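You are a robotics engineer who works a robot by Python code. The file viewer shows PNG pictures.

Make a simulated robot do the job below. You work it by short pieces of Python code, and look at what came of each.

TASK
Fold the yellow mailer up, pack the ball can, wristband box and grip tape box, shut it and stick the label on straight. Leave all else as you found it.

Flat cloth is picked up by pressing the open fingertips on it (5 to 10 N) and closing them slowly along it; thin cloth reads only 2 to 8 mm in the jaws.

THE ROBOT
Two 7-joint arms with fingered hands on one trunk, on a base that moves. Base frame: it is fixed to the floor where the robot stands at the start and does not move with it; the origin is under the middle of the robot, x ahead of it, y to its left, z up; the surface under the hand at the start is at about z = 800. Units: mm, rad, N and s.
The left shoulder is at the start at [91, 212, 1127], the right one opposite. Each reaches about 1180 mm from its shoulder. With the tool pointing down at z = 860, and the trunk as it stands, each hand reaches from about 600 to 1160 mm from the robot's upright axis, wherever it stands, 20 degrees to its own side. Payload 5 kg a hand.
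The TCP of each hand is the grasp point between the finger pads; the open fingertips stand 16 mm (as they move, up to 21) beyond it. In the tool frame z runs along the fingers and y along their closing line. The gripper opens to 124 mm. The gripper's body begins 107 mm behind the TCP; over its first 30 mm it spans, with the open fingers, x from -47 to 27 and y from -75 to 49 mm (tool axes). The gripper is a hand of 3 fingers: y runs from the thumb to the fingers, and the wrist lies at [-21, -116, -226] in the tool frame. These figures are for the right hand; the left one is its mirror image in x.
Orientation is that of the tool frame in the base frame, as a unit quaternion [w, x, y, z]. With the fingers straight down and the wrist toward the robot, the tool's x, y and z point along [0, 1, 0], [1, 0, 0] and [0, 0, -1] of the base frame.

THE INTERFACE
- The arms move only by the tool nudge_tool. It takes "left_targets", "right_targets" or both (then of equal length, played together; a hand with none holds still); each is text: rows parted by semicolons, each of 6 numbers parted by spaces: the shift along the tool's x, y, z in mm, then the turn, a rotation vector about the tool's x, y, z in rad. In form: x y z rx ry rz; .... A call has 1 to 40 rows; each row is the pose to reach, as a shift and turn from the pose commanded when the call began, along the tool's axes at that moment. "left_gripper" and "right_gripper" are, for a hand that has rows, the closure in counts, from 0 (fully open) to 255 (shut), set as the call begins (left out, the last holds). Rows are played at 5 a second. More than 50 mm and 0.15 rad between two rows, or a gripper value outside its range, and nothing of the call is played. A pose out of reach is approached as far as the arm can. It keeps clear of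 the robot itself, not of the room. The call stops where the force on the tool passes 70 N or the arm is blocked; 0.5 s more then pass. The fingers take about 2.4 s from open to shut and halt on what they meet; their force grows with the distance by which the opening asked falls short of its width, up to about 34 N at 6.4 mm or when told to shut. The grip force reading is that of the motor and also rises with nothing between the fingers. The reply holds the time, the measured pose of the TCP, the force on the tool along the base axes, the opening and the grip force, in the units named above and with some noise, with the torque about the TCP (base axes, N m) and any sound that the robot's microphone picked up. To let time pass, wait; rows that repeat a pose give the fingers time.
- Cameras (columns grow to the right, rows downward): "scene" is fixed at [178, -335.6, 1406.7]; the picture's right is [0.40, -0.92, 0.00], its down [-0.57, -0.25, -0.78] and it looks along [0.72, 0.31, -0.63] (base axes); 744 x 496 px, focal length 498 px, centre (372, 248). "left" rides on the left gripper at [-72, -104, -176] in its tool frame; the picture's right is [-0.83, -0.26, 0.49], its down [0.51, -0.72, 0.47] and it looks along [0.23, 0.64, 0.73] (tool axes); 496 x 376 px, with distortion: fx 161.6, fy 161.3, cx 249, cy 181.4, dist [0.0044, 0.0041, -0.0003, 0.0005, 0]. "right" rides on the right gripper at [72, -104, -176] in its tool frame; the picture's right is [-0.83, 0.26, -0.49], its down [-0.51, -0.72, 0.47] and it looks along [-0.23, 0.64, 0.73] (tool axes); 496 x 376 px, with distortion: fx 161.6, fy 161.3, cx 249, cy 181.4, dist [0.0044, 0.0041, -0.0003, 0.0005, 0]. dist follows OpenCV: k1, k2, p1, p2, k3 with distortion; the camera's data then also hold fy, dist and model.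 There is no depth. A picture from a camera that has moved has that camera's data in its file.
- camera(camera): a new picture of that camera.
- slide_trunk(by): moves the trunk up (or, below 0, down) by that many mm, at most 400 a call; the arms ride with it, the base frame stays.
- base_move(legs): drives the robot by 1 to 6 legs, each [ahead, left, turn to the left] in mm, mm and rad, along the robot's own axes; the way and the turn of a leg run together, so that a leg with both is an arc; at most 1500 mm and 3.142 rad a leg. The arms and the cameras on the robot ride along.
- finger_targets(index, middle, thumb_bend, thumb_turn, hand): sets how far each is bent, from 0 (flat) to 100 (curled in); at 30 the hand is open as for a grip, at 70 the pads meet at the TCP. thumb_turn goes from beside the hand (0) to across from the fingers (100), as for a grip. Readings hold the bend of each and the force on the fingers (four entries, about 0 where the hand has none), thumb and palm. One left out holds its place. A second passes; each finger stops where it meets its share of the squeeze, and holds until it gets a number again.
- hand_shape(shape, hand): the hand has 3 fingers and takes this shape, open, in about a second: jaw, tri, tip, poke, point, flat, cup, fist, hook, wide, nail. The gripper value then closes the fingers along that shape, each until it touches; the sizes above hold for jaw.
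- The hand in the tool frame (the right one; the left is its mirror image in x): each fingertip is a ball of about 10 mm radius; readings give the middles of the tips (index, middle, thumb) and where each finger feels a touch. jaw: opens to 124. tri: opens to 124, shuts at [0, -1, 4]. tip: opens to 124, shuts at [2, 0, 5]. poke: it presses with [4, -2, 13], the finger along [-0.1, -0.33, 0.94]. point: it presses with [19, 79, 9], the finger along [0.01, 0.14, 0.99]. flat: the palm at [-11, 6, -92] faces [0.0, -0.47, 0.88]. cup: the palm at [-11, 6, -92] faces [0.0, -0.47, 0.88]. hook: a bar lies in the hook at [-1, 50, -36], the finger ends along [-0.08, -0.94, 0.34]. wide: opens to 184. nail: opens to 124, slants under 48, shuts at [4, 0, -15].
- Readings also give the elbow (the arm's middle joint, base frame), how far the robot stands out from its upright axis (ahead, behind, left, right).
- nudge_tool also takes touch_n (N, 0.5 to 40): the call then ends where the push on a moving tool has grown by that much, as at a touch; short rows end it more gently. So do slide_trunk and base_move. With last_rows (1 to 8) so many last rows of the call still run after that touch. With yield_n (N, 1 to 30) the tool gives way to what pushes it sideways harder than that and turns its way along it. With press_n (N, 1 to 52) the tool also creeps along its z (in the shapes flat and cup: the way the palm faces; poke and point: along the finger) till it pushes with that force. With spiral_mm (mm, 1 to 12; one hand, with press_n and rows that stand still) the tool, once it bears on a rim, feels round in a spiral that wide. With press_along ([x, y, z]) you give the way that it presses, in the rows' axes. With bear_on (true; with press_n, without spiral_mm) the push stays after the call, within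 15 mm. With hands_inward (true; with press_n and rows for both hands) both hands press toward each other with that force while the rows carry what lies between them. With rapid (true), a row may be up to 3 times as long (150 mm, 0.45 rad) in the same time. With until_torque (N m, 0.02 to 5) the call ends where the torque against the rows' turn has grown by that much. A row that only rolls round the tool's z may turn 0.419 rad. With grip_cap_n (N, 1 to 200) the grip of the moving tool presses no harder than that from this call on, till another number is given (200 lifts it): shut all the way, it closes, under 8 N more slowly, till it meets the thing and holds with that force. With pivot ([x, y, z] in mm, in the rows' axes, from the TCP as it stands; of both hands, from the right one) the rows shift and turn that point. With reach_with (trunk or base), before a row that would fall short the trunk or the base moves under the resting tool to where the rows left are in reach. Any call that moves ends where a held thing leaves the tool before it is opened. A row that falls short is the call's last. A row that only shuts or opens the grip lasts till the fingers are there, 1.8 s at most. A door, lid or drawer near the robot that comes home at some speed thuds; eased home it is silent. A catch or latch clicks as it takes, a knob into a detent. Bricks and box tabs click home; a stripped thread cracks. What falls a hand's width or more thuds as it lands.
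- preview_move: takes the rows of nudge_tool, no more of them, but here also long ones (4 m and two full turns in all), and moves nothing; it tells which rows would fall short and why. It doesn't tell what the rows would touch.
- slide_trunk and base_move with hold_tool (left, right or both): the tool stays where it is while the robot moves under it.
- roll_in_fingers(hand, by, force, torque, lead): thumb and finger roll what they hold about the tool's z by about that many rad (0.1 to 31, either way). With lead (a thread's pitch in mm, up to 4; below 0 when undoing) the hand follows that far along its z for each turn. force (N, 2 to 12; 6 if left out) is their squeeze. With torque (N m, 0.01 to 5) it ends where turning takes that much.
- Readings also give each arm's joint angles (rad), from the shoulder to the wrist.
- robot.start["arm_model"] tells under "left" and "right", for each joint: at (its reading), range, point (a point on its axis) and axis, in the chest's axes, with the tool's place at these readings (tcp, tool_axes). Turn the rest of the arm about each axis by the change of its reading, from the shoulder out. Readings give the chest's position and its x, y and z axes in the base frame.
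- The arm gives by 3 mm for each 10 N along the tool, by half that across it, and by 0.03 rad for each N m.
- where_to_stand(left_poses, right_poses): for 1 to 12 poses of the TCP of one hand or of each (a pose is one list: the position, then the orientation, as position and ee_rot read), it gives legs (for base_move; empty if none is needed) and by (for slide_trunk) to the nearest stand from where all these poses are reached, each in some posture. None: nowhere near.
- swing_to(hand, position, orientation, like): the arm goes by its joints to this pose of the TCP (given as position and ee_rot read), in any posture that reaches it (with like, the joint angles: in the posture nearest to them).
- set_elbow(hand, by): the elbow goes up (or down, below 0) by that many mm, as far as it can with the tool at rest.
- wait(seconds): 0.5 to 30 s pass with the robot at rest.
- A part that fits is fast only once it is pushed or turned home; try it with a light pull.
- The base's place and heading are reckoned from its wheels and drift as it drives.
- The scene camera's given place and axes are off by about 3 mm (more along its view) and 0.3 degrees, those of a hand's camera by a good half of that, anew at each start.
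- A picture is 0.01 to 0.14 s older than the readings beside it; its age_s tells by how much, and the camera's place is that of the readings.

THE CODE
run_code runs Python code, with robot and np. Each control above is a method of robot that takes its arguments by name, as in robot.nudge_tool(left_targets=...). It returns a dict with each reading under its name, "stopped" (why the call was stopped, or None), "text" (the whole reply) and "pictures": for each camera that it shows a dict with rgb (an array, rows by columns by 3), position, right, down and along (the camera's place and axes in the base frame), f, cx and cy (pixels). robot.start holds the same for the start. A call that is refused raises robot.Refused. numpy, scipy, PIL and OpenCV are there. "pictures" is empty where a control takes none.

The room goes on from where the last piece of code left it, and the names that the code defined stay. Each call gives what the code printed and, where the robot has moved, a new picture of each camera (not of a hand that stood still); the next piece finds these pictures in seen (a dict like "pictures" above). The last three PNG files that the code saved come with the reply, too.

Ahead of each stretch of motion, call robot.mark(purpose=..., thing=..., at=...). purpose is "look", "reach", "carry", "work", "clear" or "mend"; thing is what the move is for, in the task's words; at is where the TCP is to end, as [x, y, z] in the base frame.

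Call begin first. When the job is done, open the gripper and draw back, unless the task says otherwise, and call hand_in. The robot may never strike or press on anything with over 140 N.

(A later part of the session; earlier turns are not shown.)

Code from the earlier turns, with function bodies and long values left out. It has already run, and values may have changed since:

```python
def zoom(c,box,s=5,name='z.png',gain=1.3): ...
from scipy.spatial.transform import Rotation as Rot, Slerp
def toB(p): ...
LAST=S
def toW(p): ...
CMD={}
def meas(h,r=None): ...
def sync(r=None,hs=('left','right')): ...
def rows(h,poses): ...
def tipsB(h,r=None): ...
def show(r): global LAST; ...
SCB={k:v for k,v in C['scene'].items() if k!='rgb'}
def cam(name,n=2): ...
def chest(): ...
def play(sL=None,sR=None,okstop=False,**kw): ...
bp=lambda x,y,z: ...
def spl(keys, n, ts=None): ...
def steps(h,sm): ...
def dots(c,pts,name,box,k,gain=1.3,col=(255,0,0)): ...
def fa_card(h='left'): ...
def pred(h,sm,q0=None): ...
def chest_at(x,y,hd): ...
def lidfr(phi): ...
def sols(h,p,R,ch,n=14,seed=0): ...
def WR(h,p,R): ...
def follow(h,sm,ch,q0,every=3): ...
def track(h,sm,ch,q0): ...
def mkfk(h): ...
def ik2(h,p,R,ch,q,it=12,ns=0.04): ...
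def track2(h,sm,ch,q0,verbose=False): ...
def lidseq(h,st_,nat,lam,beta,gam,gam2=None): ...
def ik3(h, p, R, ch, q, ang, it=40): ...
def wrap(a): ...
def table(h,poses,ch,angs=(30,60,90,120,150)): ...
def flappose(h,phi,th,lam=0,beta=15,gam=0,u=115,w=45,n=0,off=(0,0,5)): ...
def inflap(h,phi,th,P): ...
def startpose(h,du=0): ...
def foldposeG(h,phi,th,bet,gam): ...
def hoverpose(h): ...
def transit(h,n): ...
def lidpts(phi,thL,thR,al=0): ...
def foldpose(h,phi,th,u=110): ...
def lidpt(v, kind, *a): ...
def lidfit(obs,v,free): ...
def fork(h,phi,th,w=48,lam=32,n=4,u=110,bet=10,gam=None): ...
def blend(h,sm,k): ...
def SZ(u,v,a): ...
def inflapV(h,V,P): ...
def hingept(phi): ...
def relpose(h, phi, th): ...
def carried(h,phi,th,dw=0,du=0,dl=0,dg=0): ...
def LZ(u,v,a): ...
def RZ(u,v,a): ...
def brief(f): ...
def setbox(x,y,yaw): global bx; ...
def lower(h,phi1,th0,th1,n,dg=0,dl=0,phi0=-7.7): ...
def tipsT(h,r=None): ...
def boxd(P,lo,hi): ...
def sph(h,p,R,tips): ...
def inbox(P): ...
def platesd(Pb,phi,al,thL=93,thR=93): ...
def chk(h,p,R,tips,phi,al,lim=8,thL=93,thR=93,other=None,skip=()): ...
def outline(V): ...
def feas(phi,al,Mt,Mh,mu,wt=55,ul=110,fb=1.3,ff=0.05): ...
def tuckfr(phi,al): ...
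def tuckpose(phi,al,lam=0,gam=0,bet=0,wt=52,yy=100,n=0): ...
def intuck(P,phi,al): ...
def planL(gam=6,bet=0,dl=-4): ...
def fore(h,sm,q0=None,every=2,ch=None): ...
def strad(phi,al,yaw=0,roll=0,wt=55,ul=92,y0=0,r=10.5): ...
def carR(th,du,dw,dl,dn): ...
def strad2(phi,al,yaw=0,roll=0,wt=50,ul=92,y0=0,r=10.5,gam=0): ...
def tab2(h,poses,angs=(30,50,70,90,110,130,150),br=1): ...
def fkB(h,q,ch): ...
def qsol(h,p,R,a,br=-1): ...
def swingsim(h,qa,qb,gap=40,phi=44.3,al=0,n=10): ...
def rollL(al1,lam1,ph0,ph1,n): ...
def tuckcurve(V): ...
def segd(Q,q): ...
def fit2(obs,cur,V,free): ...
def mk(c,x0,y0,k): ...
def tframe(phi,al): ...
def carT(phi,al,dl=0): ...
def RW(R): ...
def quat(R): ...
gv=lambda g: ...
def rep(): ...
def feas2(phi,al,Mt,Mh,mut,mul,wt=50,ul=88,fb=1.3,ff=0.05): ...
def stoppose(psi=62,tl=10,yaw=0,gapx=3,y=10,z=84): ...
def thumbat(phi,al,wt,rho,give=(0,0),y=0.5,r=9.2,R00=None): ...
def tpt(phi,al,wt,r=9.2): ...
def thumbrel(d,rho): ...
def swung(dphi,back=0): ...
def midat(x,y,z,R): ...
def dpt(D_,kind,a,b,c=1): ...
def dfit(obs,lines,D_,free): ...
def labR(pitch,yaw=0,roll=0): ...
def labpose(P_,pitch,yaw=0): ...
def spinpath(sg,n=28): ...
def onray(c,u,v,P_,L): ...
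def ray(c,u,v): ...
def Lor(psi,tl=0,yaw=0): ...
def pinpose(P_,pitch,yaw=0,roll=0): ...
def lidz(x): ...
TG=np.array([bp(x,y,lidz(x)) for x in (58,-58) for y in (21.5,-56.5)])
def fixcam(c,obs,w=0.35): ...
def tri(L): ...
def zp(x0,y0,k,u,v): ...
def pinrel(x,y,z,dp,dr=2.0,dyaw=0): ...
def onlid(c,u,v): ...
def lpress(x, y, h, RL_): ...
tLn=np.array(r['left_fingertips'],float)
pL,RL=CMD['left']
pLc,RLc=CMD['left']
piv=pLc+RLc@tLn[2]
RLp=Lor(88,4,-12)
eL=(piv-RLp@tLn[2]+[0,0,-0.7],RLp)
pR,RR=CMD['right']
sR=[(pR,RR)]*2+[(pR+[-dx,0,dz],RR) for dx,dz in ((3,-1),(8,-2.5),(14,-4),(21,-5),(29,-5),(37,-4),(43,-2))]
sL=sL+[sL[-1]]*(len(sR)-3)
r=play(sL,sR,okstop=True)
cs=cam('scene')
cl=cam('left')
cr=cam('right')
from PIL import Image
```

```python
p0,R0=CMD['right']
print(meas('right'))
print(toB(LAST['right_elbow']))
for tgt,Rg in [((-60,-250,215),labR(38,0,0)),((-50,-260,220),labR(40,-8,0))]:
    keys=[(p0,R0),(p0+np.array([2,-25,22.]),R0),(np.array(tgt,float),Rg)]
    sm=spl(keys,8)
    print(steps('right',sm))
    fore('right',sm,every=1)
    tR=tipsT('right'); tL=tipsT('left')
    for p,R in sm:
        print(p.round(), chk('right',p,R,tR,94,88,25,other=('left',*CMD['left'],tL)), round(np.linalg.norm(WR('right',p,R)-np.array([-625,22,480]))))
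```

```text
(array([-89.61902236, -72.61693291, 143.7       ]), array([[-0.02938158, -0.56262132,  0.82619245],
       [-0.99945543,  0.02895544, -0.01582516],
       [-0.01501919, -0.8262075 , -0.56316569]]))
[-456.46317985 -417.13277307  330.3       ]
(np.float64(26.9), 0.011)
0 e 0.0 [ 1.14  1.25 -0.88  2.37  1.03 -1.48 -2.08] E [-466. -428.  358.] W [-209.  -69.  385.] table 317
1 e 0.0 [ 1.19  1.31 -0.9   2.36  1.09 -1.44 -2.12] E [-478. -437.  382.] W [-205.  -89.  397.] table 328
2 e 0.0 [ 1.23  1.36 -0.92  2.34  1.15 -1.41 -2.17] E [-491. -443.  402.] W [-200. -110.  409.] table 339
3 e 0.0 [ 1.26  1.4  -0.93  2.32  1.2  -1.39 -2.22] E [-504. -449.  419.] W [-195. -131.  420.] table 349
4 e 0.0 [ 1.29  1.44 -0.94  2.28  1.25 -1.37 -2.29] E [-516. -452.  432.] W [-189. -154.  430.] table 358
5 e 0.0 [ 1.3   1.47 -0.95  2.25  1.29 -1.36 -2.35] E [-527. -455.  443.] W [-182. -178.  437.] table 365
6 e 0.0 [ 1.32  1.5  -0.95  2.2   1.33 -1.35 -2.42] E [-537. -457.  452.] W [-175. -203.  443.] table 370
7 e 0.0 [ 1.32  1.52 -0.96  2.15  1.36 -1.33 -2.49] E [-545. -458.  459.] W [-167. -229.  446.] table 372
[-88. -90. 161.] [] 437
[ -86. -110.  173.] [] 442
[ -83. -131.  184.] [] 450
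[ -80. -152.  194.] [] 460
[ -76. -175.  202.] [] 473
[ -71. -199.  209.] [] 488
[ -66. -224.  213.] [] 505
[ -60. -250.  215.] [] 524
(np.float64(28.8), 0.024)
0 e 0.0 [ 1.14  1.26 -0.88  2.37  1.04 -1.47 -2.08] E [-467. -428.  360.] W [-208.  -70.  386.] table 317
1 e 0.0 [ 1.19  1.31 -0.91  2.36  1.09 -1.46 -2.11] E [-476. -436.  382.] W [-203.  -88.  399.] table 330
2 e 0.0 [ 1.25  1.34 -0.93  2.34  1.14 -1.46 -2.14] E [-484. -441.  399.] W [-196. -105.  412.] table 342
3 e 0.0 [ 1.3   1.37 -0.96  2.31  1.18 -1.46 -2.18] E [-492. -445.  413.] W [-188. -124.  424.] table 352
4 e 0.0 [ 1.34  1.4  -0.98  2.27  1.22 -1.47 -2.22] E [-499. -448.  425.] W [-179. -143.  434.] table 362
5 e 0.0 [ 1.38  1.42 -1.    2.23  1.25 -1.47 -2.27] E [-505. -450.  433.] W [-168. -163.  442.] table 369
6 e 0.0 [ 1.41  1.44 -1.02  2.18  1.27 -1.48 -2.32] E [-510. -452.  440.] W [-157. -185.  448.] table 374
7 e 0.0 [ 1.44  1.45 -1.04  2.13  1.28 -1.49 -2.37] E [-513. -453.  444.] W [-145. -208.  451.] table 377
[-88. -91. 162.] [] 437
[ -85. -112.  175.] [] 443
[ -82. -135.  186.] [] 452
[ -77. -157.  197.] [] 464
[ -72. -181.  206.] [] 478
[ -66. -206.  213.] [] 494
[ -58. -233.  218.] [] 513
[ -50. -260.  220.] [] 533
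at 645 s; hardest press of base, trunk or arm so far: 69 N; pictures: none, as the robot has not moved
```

```python
C=np.array(SCB['position']); print('cam',C)
def segd(a0,a1,b0,b1):
    t=np.linspace(0,1,40)[:,None]
    A=a0+(a1-a0)*t; Bq=b0+(b1-b0)*t
    return np.linalg.norm(A[:,None]-Bq[None],axis=2).min()
ch=chest()
import io,contextlib
for tgt,Rg in [((-50,-260,220),labR(40,-8,0)),((-20,-300,150),labR(30,0,0)),((0,-330,130),labR(25,5,0)),((20,-330,130),labR(25,15,10)),((40,-320,140),labR(30,15,20)),((-30,-340,110),labR(15,0,0))]:
    keys=[(p0,R0),(p0+np.array([2,-30,18.]),R0),(np.array(tgt,float),Rg)]
    sm=spl(keys,8)
    q=np.array(LAST['right_joint angles'],float)
    Es=[]
    for p,R in sm:
        q,e,JJ=ik2('right',p,R,ch,q,it=20)
        Es.append(np.array(JJ[3]))
    E=Es[-1];W=WR('right',p,R)
    print(tgt,'e',round(e,2),np.round(q,2),'E',E.round(),'W',W.round(),'view',[round(min(segd(C,bp(x,y,97),E,W),segd(C,bp(x,y,97),W,p))) for x,y in [(58,-56),(-58,-56),(58,22),(-58,22)]])
print(robot.start['arm_model']['right'] if False else [ (np.round(j['range'],2)) for j in robot.start['arm_model']['right']['joints']] if 'joints' in robot.start['arm_model']['right'] else robot.start['arm_model']['right'].keys())
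```

```text
cam [-428.00508783 -366.69349253  607.84693074]
(-50, -260, 220) e 0.0 [ 1.42  1.45 -1.02  2.13  1.28 -1.49 -2.37] E [-513. -453.  443.] W [-145. -208.  451.] view [9, 28, 28, 48]
(-20, -300, 150) e 0.0 [ 1.15  1.53 -0.96  2.04  1.21 -1.03 -2.55] E [-552. -459.  453.] W [-158. -279.  363.] view [47, 66, 78, 94]
(0, -330, 130) e 0.0 [ 1.06  1.55 -0.95  1.94  1.28 -0.82 -2.73] E [-560. -460.  458.] W [-157. -329.  331.] view [95, 106, 127, 133]
(20, -330, 130) e 42.3 [ 1.    1.52 -0.86  1.77  1.74 -0.81 -3.  ] E [-550. -458.  444.] W [-128. -388.  329.] view [145, 147, 167, 167]
(40, -320, 140) e 11.38 [ 0.99  1.41 -0.72  1.66  1.82 -1.03 -3.  ] E [-522. -450.  406.] W [ -86. -398.  347.] view [151, 153, 173, 174]
(-30, -340, 110) e 0.0 [ 0.9   1.64 -0.98  2.03  0.84 -0.56 -2.29] E [-583. -461.  487.] W [-218. -319.  281.] view [108, 101, 138, 138]
dict_keys(['at', 'range', 'point', 'axis', 'slides', 'tcp', 'tool_axes'])
at 645 s; hardest press of base, trunk or arm so far: 69 N; pictures: none, as the robot has not moved
```

```python
Rg=labR(27,3,0)
keys=[(p0,R0),(p0+np.array([2,-35,28.]),R0),(np.array([-62,-200,185.]),labR(32,0,0)),(np.array([-5,-330,145.]),Rg)]
smR=spl(keys,10)
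print(steps('right',smR))
q=fore('right',smR,every=1)
tR=tipsT('right'); tL=tipsT('left')
tO=np.array([[9,71,4],[-16,72,5],[0,-72,2.]])
for i,(p,R) in enumerate(smR):
    a=min(1,(i+1)/9)
    tt=tR*(1-a)+tO*a
    print(p.round(), chk('right',p,R,tt,94,88,30,other=('left',*CMD['left'],tL)), round(np.linalg.norm(WR('right',p,R)-np.array([-625,22,480]))))
print(robot.preview_move(right_targets=rows('right',smR))['text'][:400])
```

```text
(np.float64(30.9), 0.02)
0 e 0.0 [ 1.14  1.26 -0.87  2.38  1.05 -1.47 -2.09] E [-469. -430.  363.] W [-209.  -73.  389.] table 320
1 e 0.0 [ 1.17  1.33 -0.89  2.36  1.09 -1.42 -2.13] E [-487. -440.  389.] W [-208.  -97.  398.] table 329
2 e 0.0 [ 1.19  1.4  -0.91  2.34  1.12 -1.35 -2.19] E [-506. -448.  411.] W [-204. -125.  402.] table 332
3 e 0.0 [ 1.19  1.45 -0.92  2.3   1.14 -1.29 -2.26] E [-523. -453.  429.] W [-198. -154.  404.] table 333
4 e 0.0 [ 1.2   1.49 -0.93  2.25  1.17 -1.23 -2.33] E [-536. -456.  442.] W [-192. -182.  403.] table 332
5 e 0.0 [ 1.19  1.52 -0.94  2.21  1.19 -1.16 -2.4 ] E [-549. -459.  454.] W [-186. -210.  399.] table 327
6 e 0.0 [ 1.18  1.55 -0.95  2.15  1.21 -1.09 -2.47] E [-557. -460.  461.] W [-180. -239.  391.] table 319
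7 e 0.0 [ 1.17  1.56 -0.96  2.09  1.23 -1.02 -2.54] E [-561. -460.  465.] W [-172. -267.  381.] table 308
8 e 0.0 [ 1.15  1.56 -0.98  2.03  1.26 -0.96 -2.61] E [-562. -460.  464.] W [-164. -294.  367.] table 294
9 e 0.0 [ 1.14  1.56 -0.99  1.96  1.28 -0.9  -2.69] E [-560. -460.  461.] W [-154. -321.  351.] table 278
[-88. -94. 165.] [] 436
[ -86. -118.  175.] [] 442
[ -79. -146.  180.] [] 453
[ -70. -175.  184.] [] 468
[ -61. -202.  185.] ['front:mid 27', 'wr:mid 27'] 485
[ -52. -229.  183.] ['front:mid 26', 'wr:mid 26'] 503
[ -41. -255.  178.] [] 524
[ -30. -280.  170.] [] 546
[ -18. -306.  159.] [] 570
[  -5. -330.  145.] [] 596
every row is in reach
right fingertips at the last pose, as now bent (base frame): [[569.0, -489.0, 935.0], [578.0, -466.0, 932.0], [588.0, -486.0, 968.0]]
at 645 s; hardest press of base, trunk or arm so far: 69 N; pictures: scene
```

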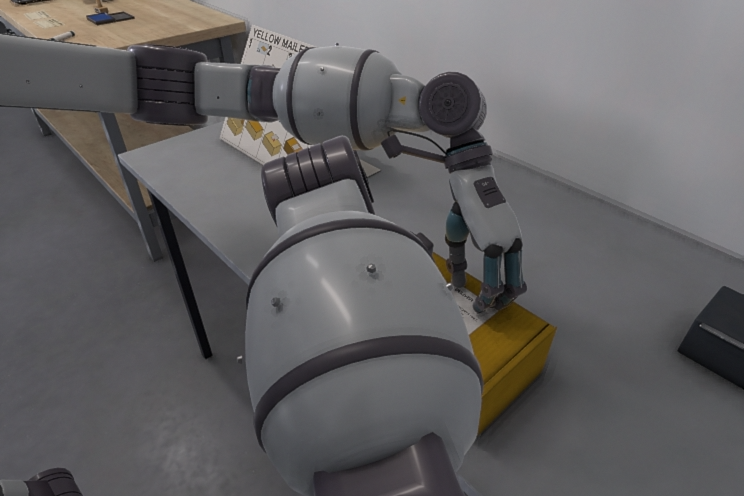

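```python
robot.mark(purpose='clear',thing='label',at=toW(smR[-1][0]).tolist())
r=play(None,smR,right_gripper=0)
```

```text
t=647.5 stop=None
 left: B[ 22.5 -76.3 116.2] F[-0.8  1.4  5.4] gap 34.1 g 0.0 elb[-149.  416.  322.] ff[0.1, 0.0, 0.0, 0.0, 5.5, 0.0] tips[[8, -101, 113], [32, -107, 111], [28, -49, 111]]
 right: B[  -4.3 -330.9  146.5] F[ 0.3 -0.3 -1. ] gap 118.1 g 0.0 elb[-560. -458.  459.] ff[0.0, 0.0, 0.0, 0.0, 0.0, 0.0] tips[[-31, -340, 83], [-33, -315, 82], [31, -331, 210]]
   left_touch [None, None, [6.7, -31.4, 14.8]]
at 647 s; hardest press of base, trunk or arm so far: 69 N; pictures: scene, right
```

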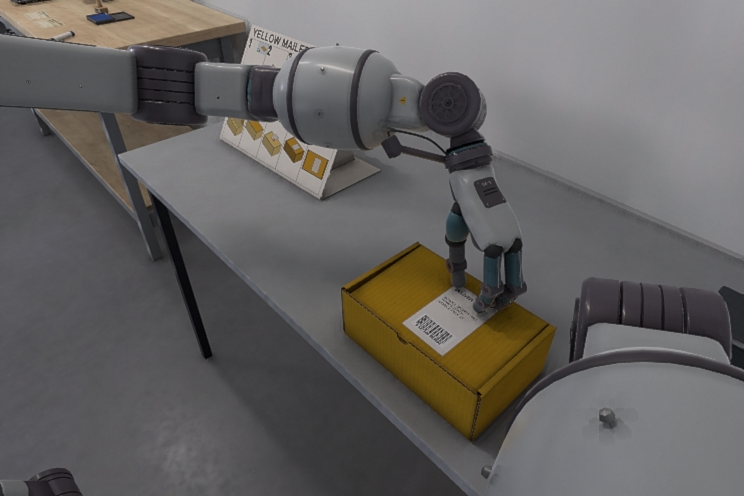

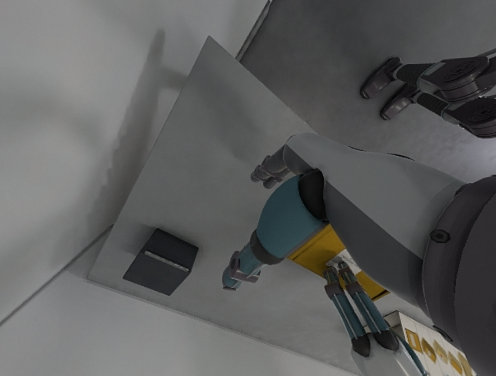

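```python
cs=cam('scene',4)
print(TG)
zoom(cs,(385,265,535,375),8,'z1.png',1.3)
try:
    dots(cs,TG,'z2.png',(330,230,570,450),5)
except Exception as e: print(e)
brief(dots); brief(onlid); brief(zp)
```

```text
[[  42.42459764  -39.5976732   100.748     ]
 [  42.69686845 -117.597198    100.748     ]
 [ -73.57469565  -40.00258877   92.28      ]
 [ -73.30242484 -118.00211356   92.28      ]]
dots (c, pts, name, box, k, gain=1.3, col=(255, 0, 0)) : np .clip|self c 'rgb' [] .astype|self float call1 gain {*} 0 255 call3 .astype|self np .uint8 call1 box 1 [] box 3 [] b_slice2 box 0 [] box 2 [] b_slice2 b_tuple2 [] =>im; cv2 .resize|self im None k, k cv2 .INTER_CUBIC ('fx', 'fy', 'interpolation') call_kw =>im; pts get_iter for_iter =>P_; np .array|self proj c np .array|self P_ float call2 call2 call1 .ravel|self call0 unpack_sequenc =>u, v; cv2 .circle|self im int u 0.5 {+} box 0 [] {-} k {*} call1 int v 0.5 {+} box 1 [] {-} k {*} call1 b_tuple2 3 col -1 call5 pop_top jump_backward end_for pop_top Image .fromarray|self im call1 .save|self name call1 pop_top return_const

onlid (c, u, v) : hit c, u v 100 ('z',) call_kw =>q; range 3 call1 get_iter for_iter =>_; hit c, u v lidz inbox q call1 (0, 0) [] call1 0.5 {+} ('z',) call_kw =>q; jump_backward end_for pop_top inbox q call1 0 [] .round|self 1 call1 return_value

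zp (x0, y0, k, u, v) : x0, u k {/} {+} 0.5 {-} y0, v k {/} {+} 0.5 {-} b_tuple2 return_value
at 647 s; hardest press of base, trunk or arm so far: 69 N; pictures: z1.png, z2.png
```

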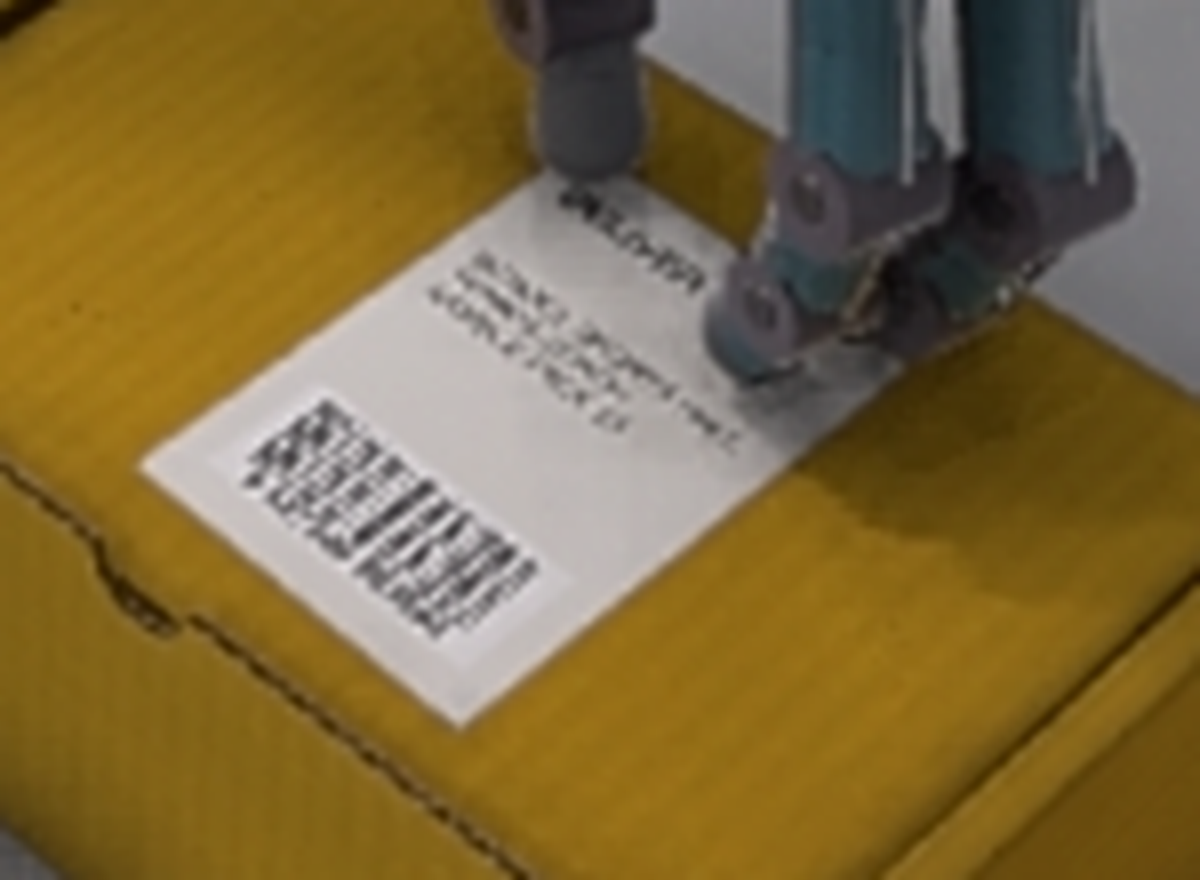

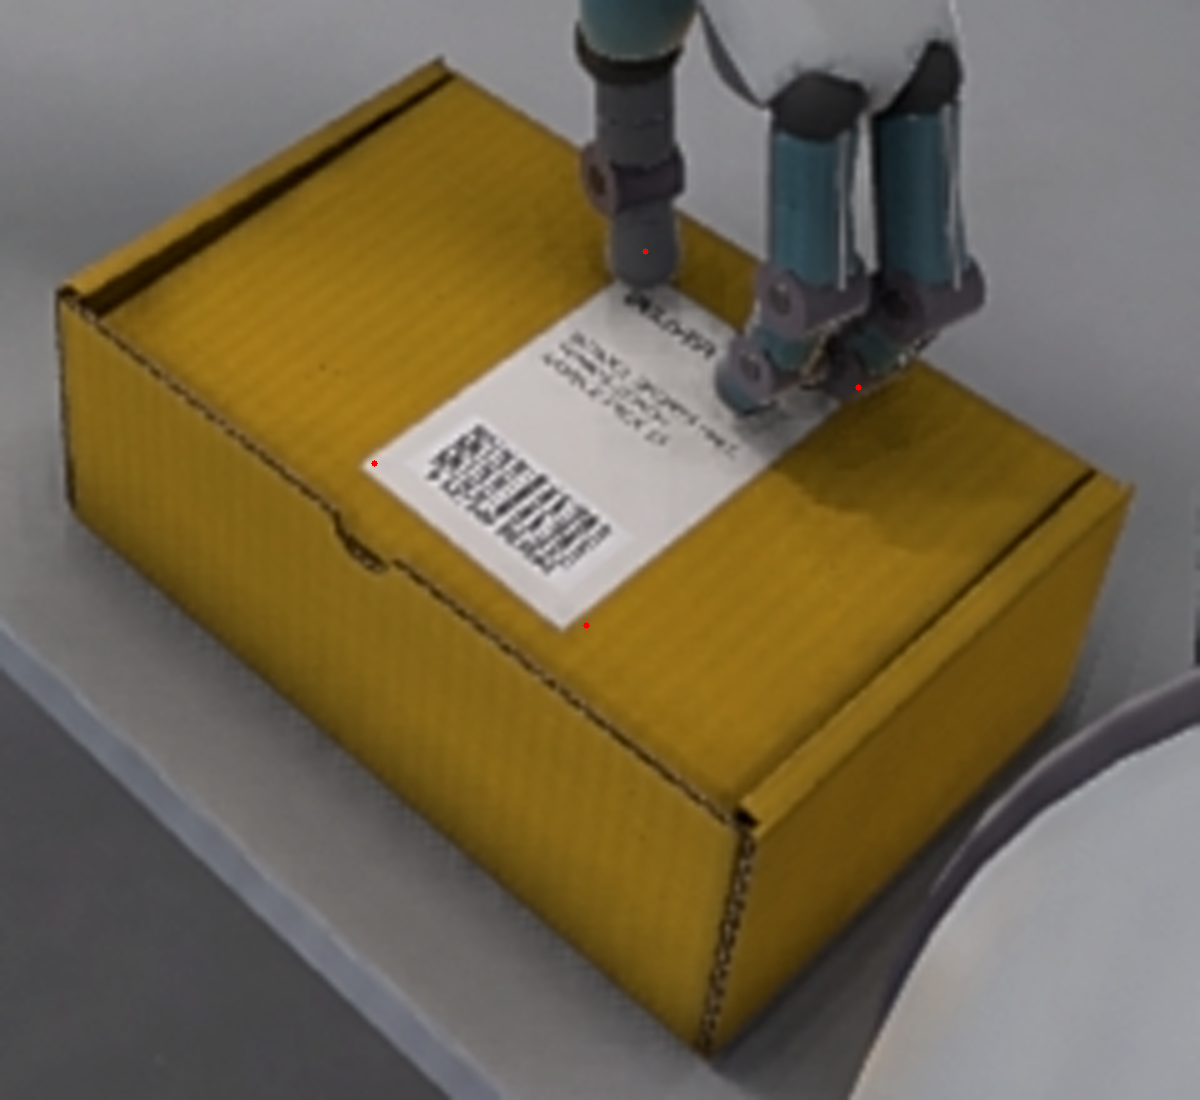

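```python
print([onlid(cs,*zp(385,265,8,u,v)) for u,v in [(138,467),(461,730)]])
def lwipe(x,y,R,h=10.0,k=0,t=None):
    t=tLn if t is None else t
    return (bp(x,y,lidz(x)+h)-R@t[k],R)
pL,RL=CMD['left']
print('index cmd',inbox(pL+RL@tLn[0]),'thumb',inbox(pL+RL@tLn[2]))
e1=lwipe(-2,-40.5,Lor(90.5,-1,-6),10.5)
e2=lwipe(-52,-41,Lor(90.5,-4,8),10.5)
for e in (e1,e2):
    T=inbox(e[0]+tLn@e[1].T); print(T.round(1), (T[:,2]-lidz(T[:,0])).round(1))
    print(chk('left',*e,tLn,94,88,12,other=('right',*CMD['right'],tipsT('right'))))
s1=spl([(pL,RL),e1],4)
sA=spl([(pL,RL),e1,e2],10)
print(steps('left',s1)); fore('left',sA,every=3)
print(robot.preview_move(left_targets=rows('left',sA))['text'][:200])
```

```text
[array([-61.8,  22.9,  92.5]), array([-64. , -53.6,  92.3])]
index cmd [[ 24.62016885 -39.00967121 110.59893559]] thumb [[ 44.04641875  13.69382094 109.60760872]]
[[ -2.  -40.5 106.9]
 [ 22.3 -43.3 107.6]
 [ 11.8  13.9 109. ]] [10.5  9.4 11.6]
['lid:idxT -1']
[[-52.  -41.  103.2]
 [-27.8 -37.9 105.2]
 [-51.9  15.1 105.7]] [10.5 10.7 13. ]
['front:midT 8', 'lid:idxT -0', 'tuck:midT 10']
(np.float64(7.4), 0.036)
0 e 0.0 [ 1.66  0.03 -1.37  1.22 -1.5   1.11  2.45] E [-147.  425.  326.] W [ 68.  38. 336.] table 252
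3 e 0.0 [ 1.68  0.09 -1.45  1.39 -1.64  1.01  2.68] E [-144.  449.  335.] W [ 17.  36. 340.] table 261
6 e 0.0 [ 1.48  0.08 -1.23  1.52 -1.98  1.18  2.86] E [-178.  446.  253.] W [-28.  39. 339.] table 181
9 e 0.0 [ 1.15 -0.07 -0.89  1.65 -2.4   1.48  2.82] E [-270.  381.  135.] W [-74.  39. 337.] table 112
every row is in reach
left fingertips at the last pose, as now bent (base frame): [[613.0, -247.0, 902.0], [636.0, -254.0, 904.0], [636.0, -197.0, 904.0]]
at 647 s; hardest press of base, trunk or arm so far: 69 N; pictures: scene
```

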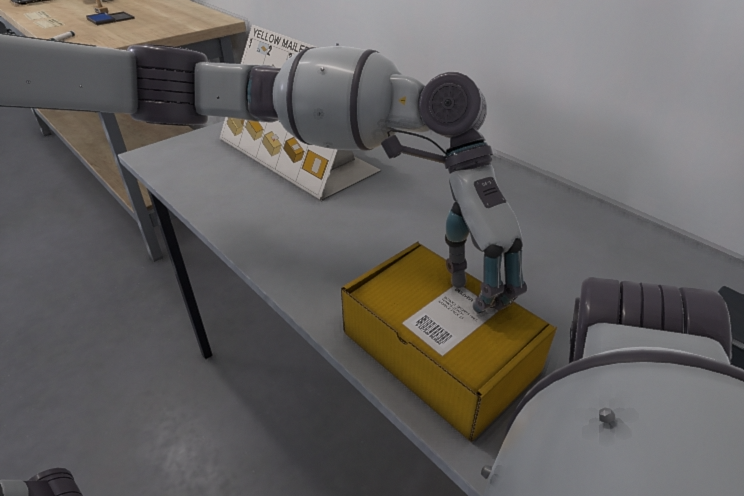

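```python
pm,Rm=meas('left')
cpt=inbox(pm+Rm@np.array([6.7,-31.4,14.8]))[0]; print('contact',cpt,cpt[2]-lidz(cpt[0]))
NL=np.array([-0.5,-31.4,14.8])
n0=inbox(pL+RL@NL)[0]; print('cmd nail',n0,n0[2]-lidz(n0[0]))
def nailpose(x,y,R,h): return (bp(x,y,lidz(x)+h)-R@NL,R)
for o in [(76,-4,-2),(76,-4,-6),(74,-4,-8),(78,-4,0),(72,-4,-12)]:
    Rw=Lor(*o)
    sm=spl([(pL,RL),nailpose(48,-46,Rw,-2),nailpose(0,15,Rw,-2),nailpose(-53,15,Rw,-2),nailpose(-53,-46,Rw,-2)],12)
    print(o); fore('left',sm,every=4)
    e=nailpose(-53,-46,Rw,0); T=inbox(e[0]+tLn@e[1].T); print(T.round(1),chk('left',*e,tLn,94,88,14,other=('right',*CMD['right'],tipsT('right'))))
```

```text
contact [49.89655245 13.81028416 99.80111732] -0.3553310123589455
cmd nail [43.84220699 16.41265644 98.53664529] -1.1778358178027162
(76, -4, -2)
0 e 0.0 [ 1.65 -0.01 -1.35  1.15 -1.48  1.07  2.4 ] E [-150.  404.  322.] W [ 78.  25. 332.] table 248
4 e 0.0 [ 1.63  0.07 -1.41  1.3  -1.56  0.78  2.54] E [-152.  440.  313.] W [ 40.  41. 312.] table 238
8 e 0.0 [ 1.46  0.21 -1.3   1.66 -1.85  0.88  2.76] E [-187.  510.  245.] W [-51.  94. 305.] table 175
11 e 0.0 [ 1.24 -0.01 -1.03  1.56 -2.08  1.12  2.67] E [-240.  409.  162.] W [-57.  33. 305.] table 116
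[[ -64.6 -100.2  115.4]
 [ -40.2 -101.2  117.5]
 [ -53.8  -46.2  104. ]] ['front:midT 5', 'wr:midT 14', 'lid:thT 0']
(76, -4, -6)
0 e 0.0 [ 1.64 -0.01 -1.35  1.14 -1.47  1.08  2.38] E [-150.  403.  321.] W [ 79.  25. 331.] table 247
4 e 0.0 [ 1.63  0.07 -1.41  1.29 -1.47  0.81  2.43] E [-151.  443.  314.] W [ 46.  47. 312.] table 238
8 e 0.0 [ 1.62  0.23 -1.48  1.64 -1.65  0.74  2.69] E [-160.  519.  307.] W [-43.  92. 305.] table 231
11 e 0.0 [ 1.49  0.09 -1.33  1.54 -1.8   0.87  2.69] E [-178.  451.  253.] W [-47.  31. 305.] table 182
[[ -68.3  -99.2  115.4]
 [ -44.1 -102.   117.5]
 [ -53.8  -46.2  104. ]] ['front:midT 4', 'wr:idxT 14', 'lid:thT 0']
(74, -4, -8)
0 e 0.0 [ 1.64 -0.01 -1.34  1.14 -1.46  1.08  2.37] E [-151.  403.  320.] W [ 80.  26. 330.] table 246
4 e 0.0 [ 1.62  0.07 -1.39  1.27 -1.41  0.82  2.34] E [-153.  440.  308.] W [ 54.  49. 307.] table 233
8 e 0.0 [ 1.66  0.25 -1.54  1.62 -1.52  0.67  2.59] E [-155.  524.  325.] W [-36.  99. 300.] table 226
11 e 0.0 [ 1.66  0.12 -1.55  1.53 -1.55  0.66  2.63] E [-148.  466.  324.] W [-41.  38. 300.] table 226
[[ -70.2  -97.8  117.3]
 [ -46.1 -101.4  119.4]
 [ -53.8  -45.7  104. ]] ['front:midT 6', 'lid:thT 0']
(78, -4, 0)
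0 e 0.0 [ 1.65 -0.01 -1.35  1.15 -1.49  1.07  2.42] E [-149.  403.  323.] W [ 77.  23. 332.] table 249
4 e 0.0 [ 1.63  0.06 -1.41  1.31 -1.64  0.8   2.63] E [-152.  436.  312.] W [ 35.  34. 317.] table 238
8 e 0.0 [ 1.33  0.15 -1.13  1.66 -2.01  1.06  2.76] E [-217.  482.  193.] W [-56.  86. 310.] table 133
11 e 0.0 [ 1.16 -0.07 -0.93  1.57 -2.21  1.23  2.66] E [-265.  380.  140.] W [-62.  25. 310.] table 112
[[ -62.6 -101.3  113.5]
 [ -38.2 -101.5  115.6]
 [ -53.8  -46.6  104. ]] ['front:midT 4', 'wr:midT 11', 'lid:thT 0', 'tuck:midT 13']
(72, -4, -12)
0 e 0.0 [ 1.64 -0.01 -1.34  1.14 -1.45  1.09  2.34] E [-151.  403.  319.] W [ 82.  27. 330.] table 245
4 e 0.0 [ 1.6   0.05 -1.36  1.22 -1.33  0.87  2.19] E [-156.  432.  300.] W [ 68.  50. 302.] table 226
8 e 0.0 [ 1.65  0.25 -1.52  1.59 -1.38  0.69  2.41] E [-157.  524.  319.] W [-22. 104. 295.] table 221
11 e 0.0 [ 1.71  0.13 -1.61  1.5  -1.34  0.61  2.43] E [-143.  467.  342.] W [-29.  42. 295.] table 221
[[ -73.7  -95.5  119.2]
 [ -49.9 -100.8  121.2]
 [ -53.7  -45.3  104. ]] ['front:midT 7', 'lid:thT 0']
at 647 s; hardest press of base, trunk or arm so far: 69 N; pictures: none, as the robot has not moved
```

```python
Rw=Lor(72,-4,-10)
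s1=spl([(pL,RL),nailpose(49,-8,Lor(80,-2,-11),-2.0)],4)
print(steps('left',s1))
dn=(CMD['left'][1].T@np.array([0.073,0,-1.])); dn/=np.linalg.norm(dn)
robot.mark(purpose='work',thing='label',at=toW(s1[-1][0]).tolist())
r=play(s1,None,press_n=7,press_along=dn.round(3).tolist())
print(inbox(CMD['left'][0]+CMD['left'][1]@NL), inbox(meas('left')[0]+meas('left')[1]@NL))
cs=cam('scene',3); dots(cs,TG,'z2.png',(330,230,570,450),5)
```

```text
(np.float64(5.6), 0.044)
t=648.8 stop=None
 left: B[ 27.  -96.  120.2] F[-0.3  1.9  7.1] gap 34.6 g 0.0 elb[-154.  430.  298.] ff[0.0, 0.1, 0.0, 0.1, 7.7, 0.0] tips[[13, -122, 119], [37, -126, 120], [32, -69, 112]]
 right: B[  -4.4 -330.6  146.7] F[ 0.4 -0.7  0.9] gap 118.1 g 0.0 elb[-560. -458.  459.] ff[0.0, 0.1, 0.0, 0.0, 0.0, 0.0] tips[[-31, -339, 83], [-33, -315, 82], [31, -330, 210]]
   left_touch [None, None, [-5.0, -32.4, 15.7]]
[[ 48.21595621  -7.03733988 100.32737668]] [[ 48.21595621  -7.03733988 100.32737668]]
at 649 s; hardest press of base, trunk or arm so far: 69 N; pictures: scene, left, z2.png
```

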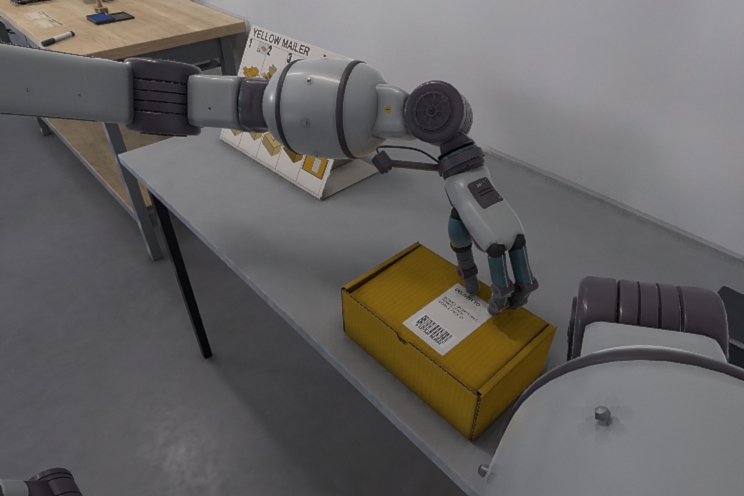

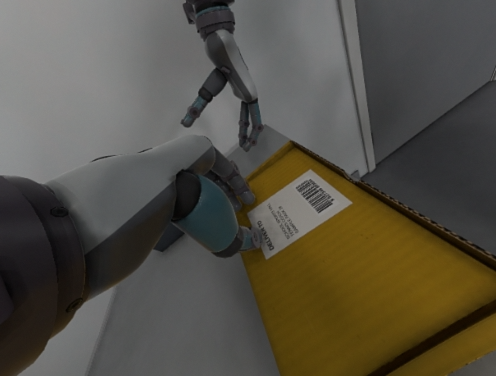

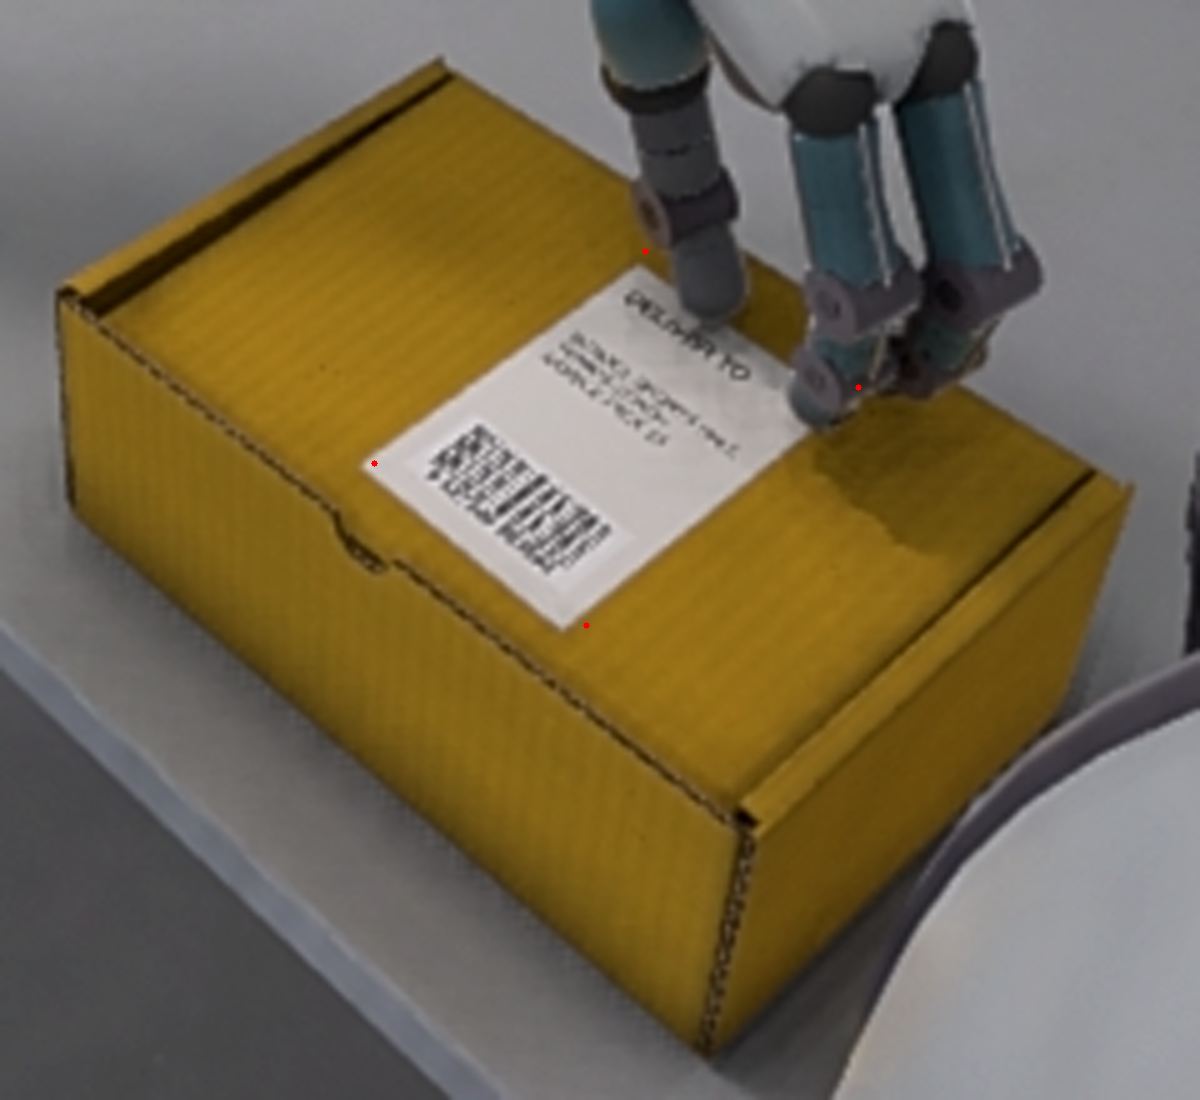

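```python
h0=0.3
pts=[(47,-20),(46,-34),(45,-47)]
xs=[30,14,-3,-20,-37,-53]; y=-47
for x in xs:
    y2=16 if y<0 else -47
    pts.append((x,y))
    for a in (0.25,0.5,0.75,1): pts.append((x,y+(y2-y)*a))
    y=y2
Rc=CMD['left'][1]
from scipy.spatial.transform import Slerp
sl=Slerp([0,1],Rot.from_matrix([Rc,Rw]))
s2=[nailpose(x,y,sl(min(1,(i+1)/8)).as_matrix(),h0) for i,(x,y) in enumerate(pts)]
print(len(s2),steps('left',s2))
fore('left',s2,every=8)
dn=(Rc.T@np.array([0.073,0,-1.])); dn/=np.linalg.norm(dn)
robot.mark(purpose='work',thing='label',at=toW(s2[-1][0]).tolist())
r=play(s2,None,press_n=7,press_along=dn.round(3).tolist())
print(inbox(meas('left')[0]+meas('left')[1]@NL), lidz(-53))
cs=cam('scene',3); dots(cs,TG,'z2.png',(330,230,570,450),5)
```

```text
33 (np.float64(17.0), 0.019)
0 e 0.0 [ 1.6   0.03 -1.31  1.22 -1.49  0.99  2.33] E [-156.  423.  301.] W [ 68.  42. 322.] table 227
8 e 0.0 [ 1.64  0.21 -1.45  1.44 -1.32  0.76  2.3 ] E [-155.  506.  316.] W [ 33. 106. 302.] table 228
16 e 0.0 [ 1.77  0.19 -1.65  1.46 -1.16  0.6   2.29] E [-139.  499.  369.] W [ 16.  90. 300.] table 226
24 e 0.0 [ 1.91  0.12 -1.86  1.5  -0.98  0.41  2.27] E [-126.  467.  429.] W [-18.  59. 298.] table 224
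32 e 0.0 [ 1.99  0.07 -1.96  1.52 -0.81  0.32  2.19] E [-124.  443.  463.] W [-34.  43. 297.] table 223
t=655.9 stop=None
 left: B[ -73.1 -133.9  120.7] F[-0.4  0.1  0.1] gap 34.3 g 0.1 elb[-178.  457.  248.] ff[0.1, 0.0, 0.0, 0.1, 0.0, 0.0] tips[[-86, -159, 124], [-62, -164, 126], [-70, -107, 108]]
 right: B[  -5.1 -332.1  145.5] F[-0.1 -0.3  0.3] gap 118.1 g 0.0 elb[-560. -459.  461.] ff[0.1, 0.0, 0.0, 0.0, 0.0, 0.1] tips[[-32, -340, 82], [-33, -316, 81], [30, -332, 209]]
  off by left [ 0.7 -0.7  4. ]
[[-52.37938157 -47.81601634  96.79350358]] 92.645
at 656 s; hardest press of base, trunk or arm so far: 69 N; pictures: scene, left, z2.png
```

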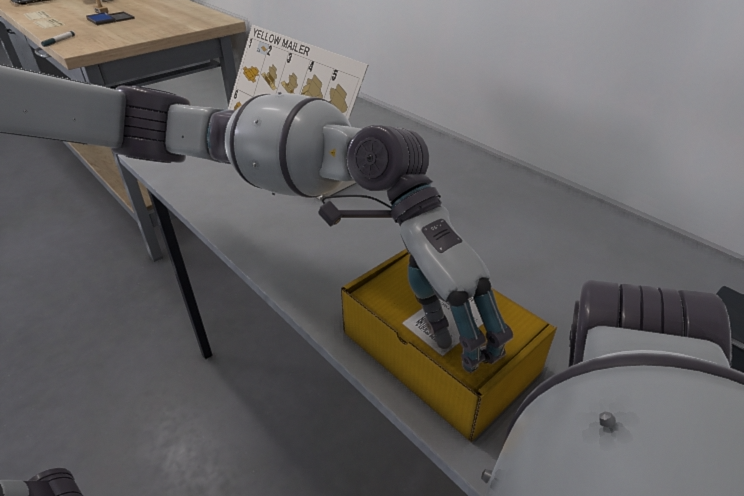

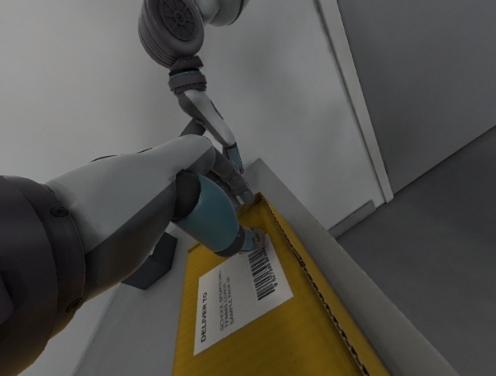

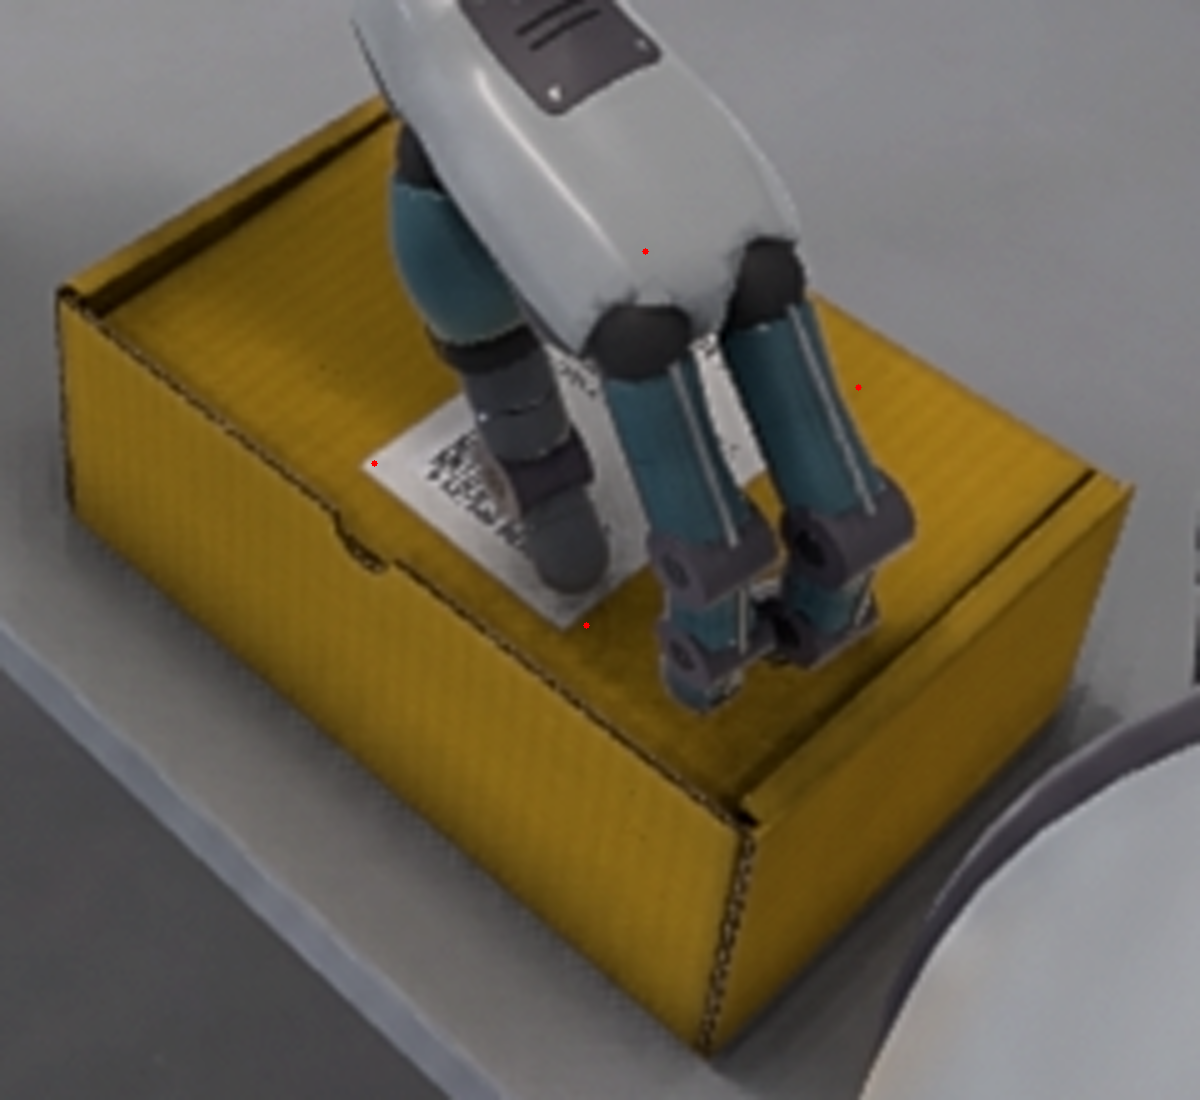

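```python
print(r['text'])
print({k:v for k,v in r.items() if k not in ('text','pictures') and ('left' in k or not 'right' in k)})
```

```text
clock: 655.9
left_position: [593.9, -273.0, 920.7]
left_ee_rot: [0.162, 0.941, -0.296, -0.015]
left_force: [-0.3, 0.3, 0.1]
left_ft_torque: [0.02, 0.0, -0.03]
left_finger_gap: 34.3
left_gripper_force: 0.1
left_shape: wide
left_bend: [59.0, 59.0, 59.0, 100.0]
left_finger forces: [0.1, 0.0, 0.0, 0.1, 0.0, 0.0]
left_fingertips: [[-8.4, 27.2, 5.3], [16.1, 27.4, 5.0], [-2.7, -29.3, 3.6]]
left_joint angles: [1.478, 0.105, -1.307, 1.522, -1.66, 0.846, 2.531]
left_elbow: [742.4, 308.9, 1048.5]
right_position: [574.0, -481.6, 945.5]
right_ee_rot: [0.303, -0.472, 0.709, -0.427]
right_force: [-0.2, -0.2, 0.3]
right_ft_torque: [-0.01, 0.0, -0.05]
right_finger_gap: 118.1
right_gripper_force: 0.0
right_shape: jaw
right_bend: [31.0, 30.0, 33.0, 97.0]
right_finger forces: [0.1, 0.0, 0.0, 0.0, 0.0, 0.1]
right_fingertips: [[8.8, 68.6, 4.5], [-15.3, 70.2, 5.3], [-0.2, -72.6, 2.2]]
right_joint angles: [0.942, 1.559, -0.787, 1.958, 1.285, -0.899, -2.691]
right_elbow: [15.8, -368.2, 1260.6]
left joints allow a turn about the tool's z of: [6.283, -0.698]
trunk travel left (down, up): [-467.0, 97.0]
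robot x, y, heading: [205.7, 302.8, -0.42]
stands out: [706.0, 260.0, 304.0, 766.0]
chest position: [245.7, 282.5, 1282.4]
chest axes: [[0.8337, -0.374, -0.4062], [0.4095, 0.9123, 0.0004], [0.3705, -0.1667, 0.9138]]
hardest press of base, trunk or arm so far: 69 N
stops so far: 4, the hardest at 80 N
{'stopped': None, 'clock': 655.9, 'left_position': [593.9, -273.0, 920.7], 'left_ee_rot': [0.162, 0.941, -0.296, -0.015], 'left_force': [-0.3, 0.3, 0.1], 'left_ft_torque': [0.02, 0.0, -0.03], 'left_finger_gap': 34.3, 'left_gripper_force': 0.1, 'left_shape': 'wide', 'left_bend': [59.0, 59.0, 59.0, 100.0], 'left_finger forces': [0.1, 0.0, 0.0, 0.1, 0.0, 0.0], 'left_fingertips': [[-8.4, 27.2, 5.3], [16.1, 27.4, 5.0], [-2.7, -29.3, 3.6]], 'left_joint angles': [1.478, 0.105, -1.307, 1.522, -1.66, 0.846, 2.531], 'left_elbow': [742.4, 308.9, 1048.5], "left joints allow a turn about the tool's z of": [6.283, -0.698], 'trunk travel left (down, up)': [-467.0, 97.0], 'robot x, y, heading': [205.7, 302.8, -0.42], 'stands out': [706.0, 260.0, 304.0, 766.0], 'chest position': [245.7, 282.5, 1282.4], 'chest axes': [[0.8337, -0.374, -0.4062], [0.4095, 0.9123, 0.0004], [0.3705, -0.1667, 0.9138]], 'hardest press of base, trunk or arm so far': '69 N', 'stops so far': '4, the hardest at 80 N'}
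at 656 s; hardest press of base, trunk or arm so far: 69 N; pictures: none, as the robot has not moved
```

```python
def path(P,step):
    out=[]
    for a,b in zip(P[:-1],P[1:]):
        a=np.array(a,float);b=np.array(b,float); n=max(1,int(round(np.linalg.norm(b-a)/step)))
        out+=[tuple(a+(b-a)*(i+1)/n) for i in range(n)]
    return out
Rc=CMD['left'][1]
s3=[nailpose(-54,-47,Rc,1.5),nailpose(-54,-47,Rc,0.0),nailpose(-54,-47,Rc,0.0)]+[nailpose(x,y,Rc,0.0) for x,y in path([(-54,-47),(45,-46),(45,-26),(-54,-26)],9)]
print(len(s3),steps('left',s3))
dn=(Rc.T@np.array([0.073,0,-1.])); dn/=np.linalg.norm(dn)
robot.mark(purpose='work',thing='label',at=toW(s3[-1][0]).tolist())
r=play(s3,None,press_n=8,press_along=dn.round(3).tolist())
print(inbox(meas('left')[0]+meas('left')[1]@NL), lidz(-54))
cs=cam('scene',3); dots(cs,TG,'z2.png',(330,230,570,450),5)
```

```text
27 (np.float64(10.0), 0.0)
t=661.7 stop=None
 left: B[ -75.  -111.   118.1] F[3.  0.9 8.7] gap 34.3 g 0.1 elb[-182.  480.  243.] ff[0.0, 0.1, 0.0, 0.0, 8.5, 0.0] tips[[-88, -137, 121], [-64, -141, 123], [-69, -85, 107]]
 right: B[  -4.  -331.6  145.6] F[ 1.2 -0.1  1. ] gap 118.1 g 0.0 elb[-560. -459.  461.] ff[0.0, 0.1, 0.1, 0.0, 0.0, 0.1] tips[[-31, -340, 82], [-32, -316, 81], [31, -331, 209]]
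   left_touch [None, None, [-3.8, -32.5, 15.8]]
[[-54.03655813 -24.94884761  94.17981817]] 92.572
at 662 s; hardest press of base, trunk or arm so far: 69 N; pictures: scene, left, z2.png
```

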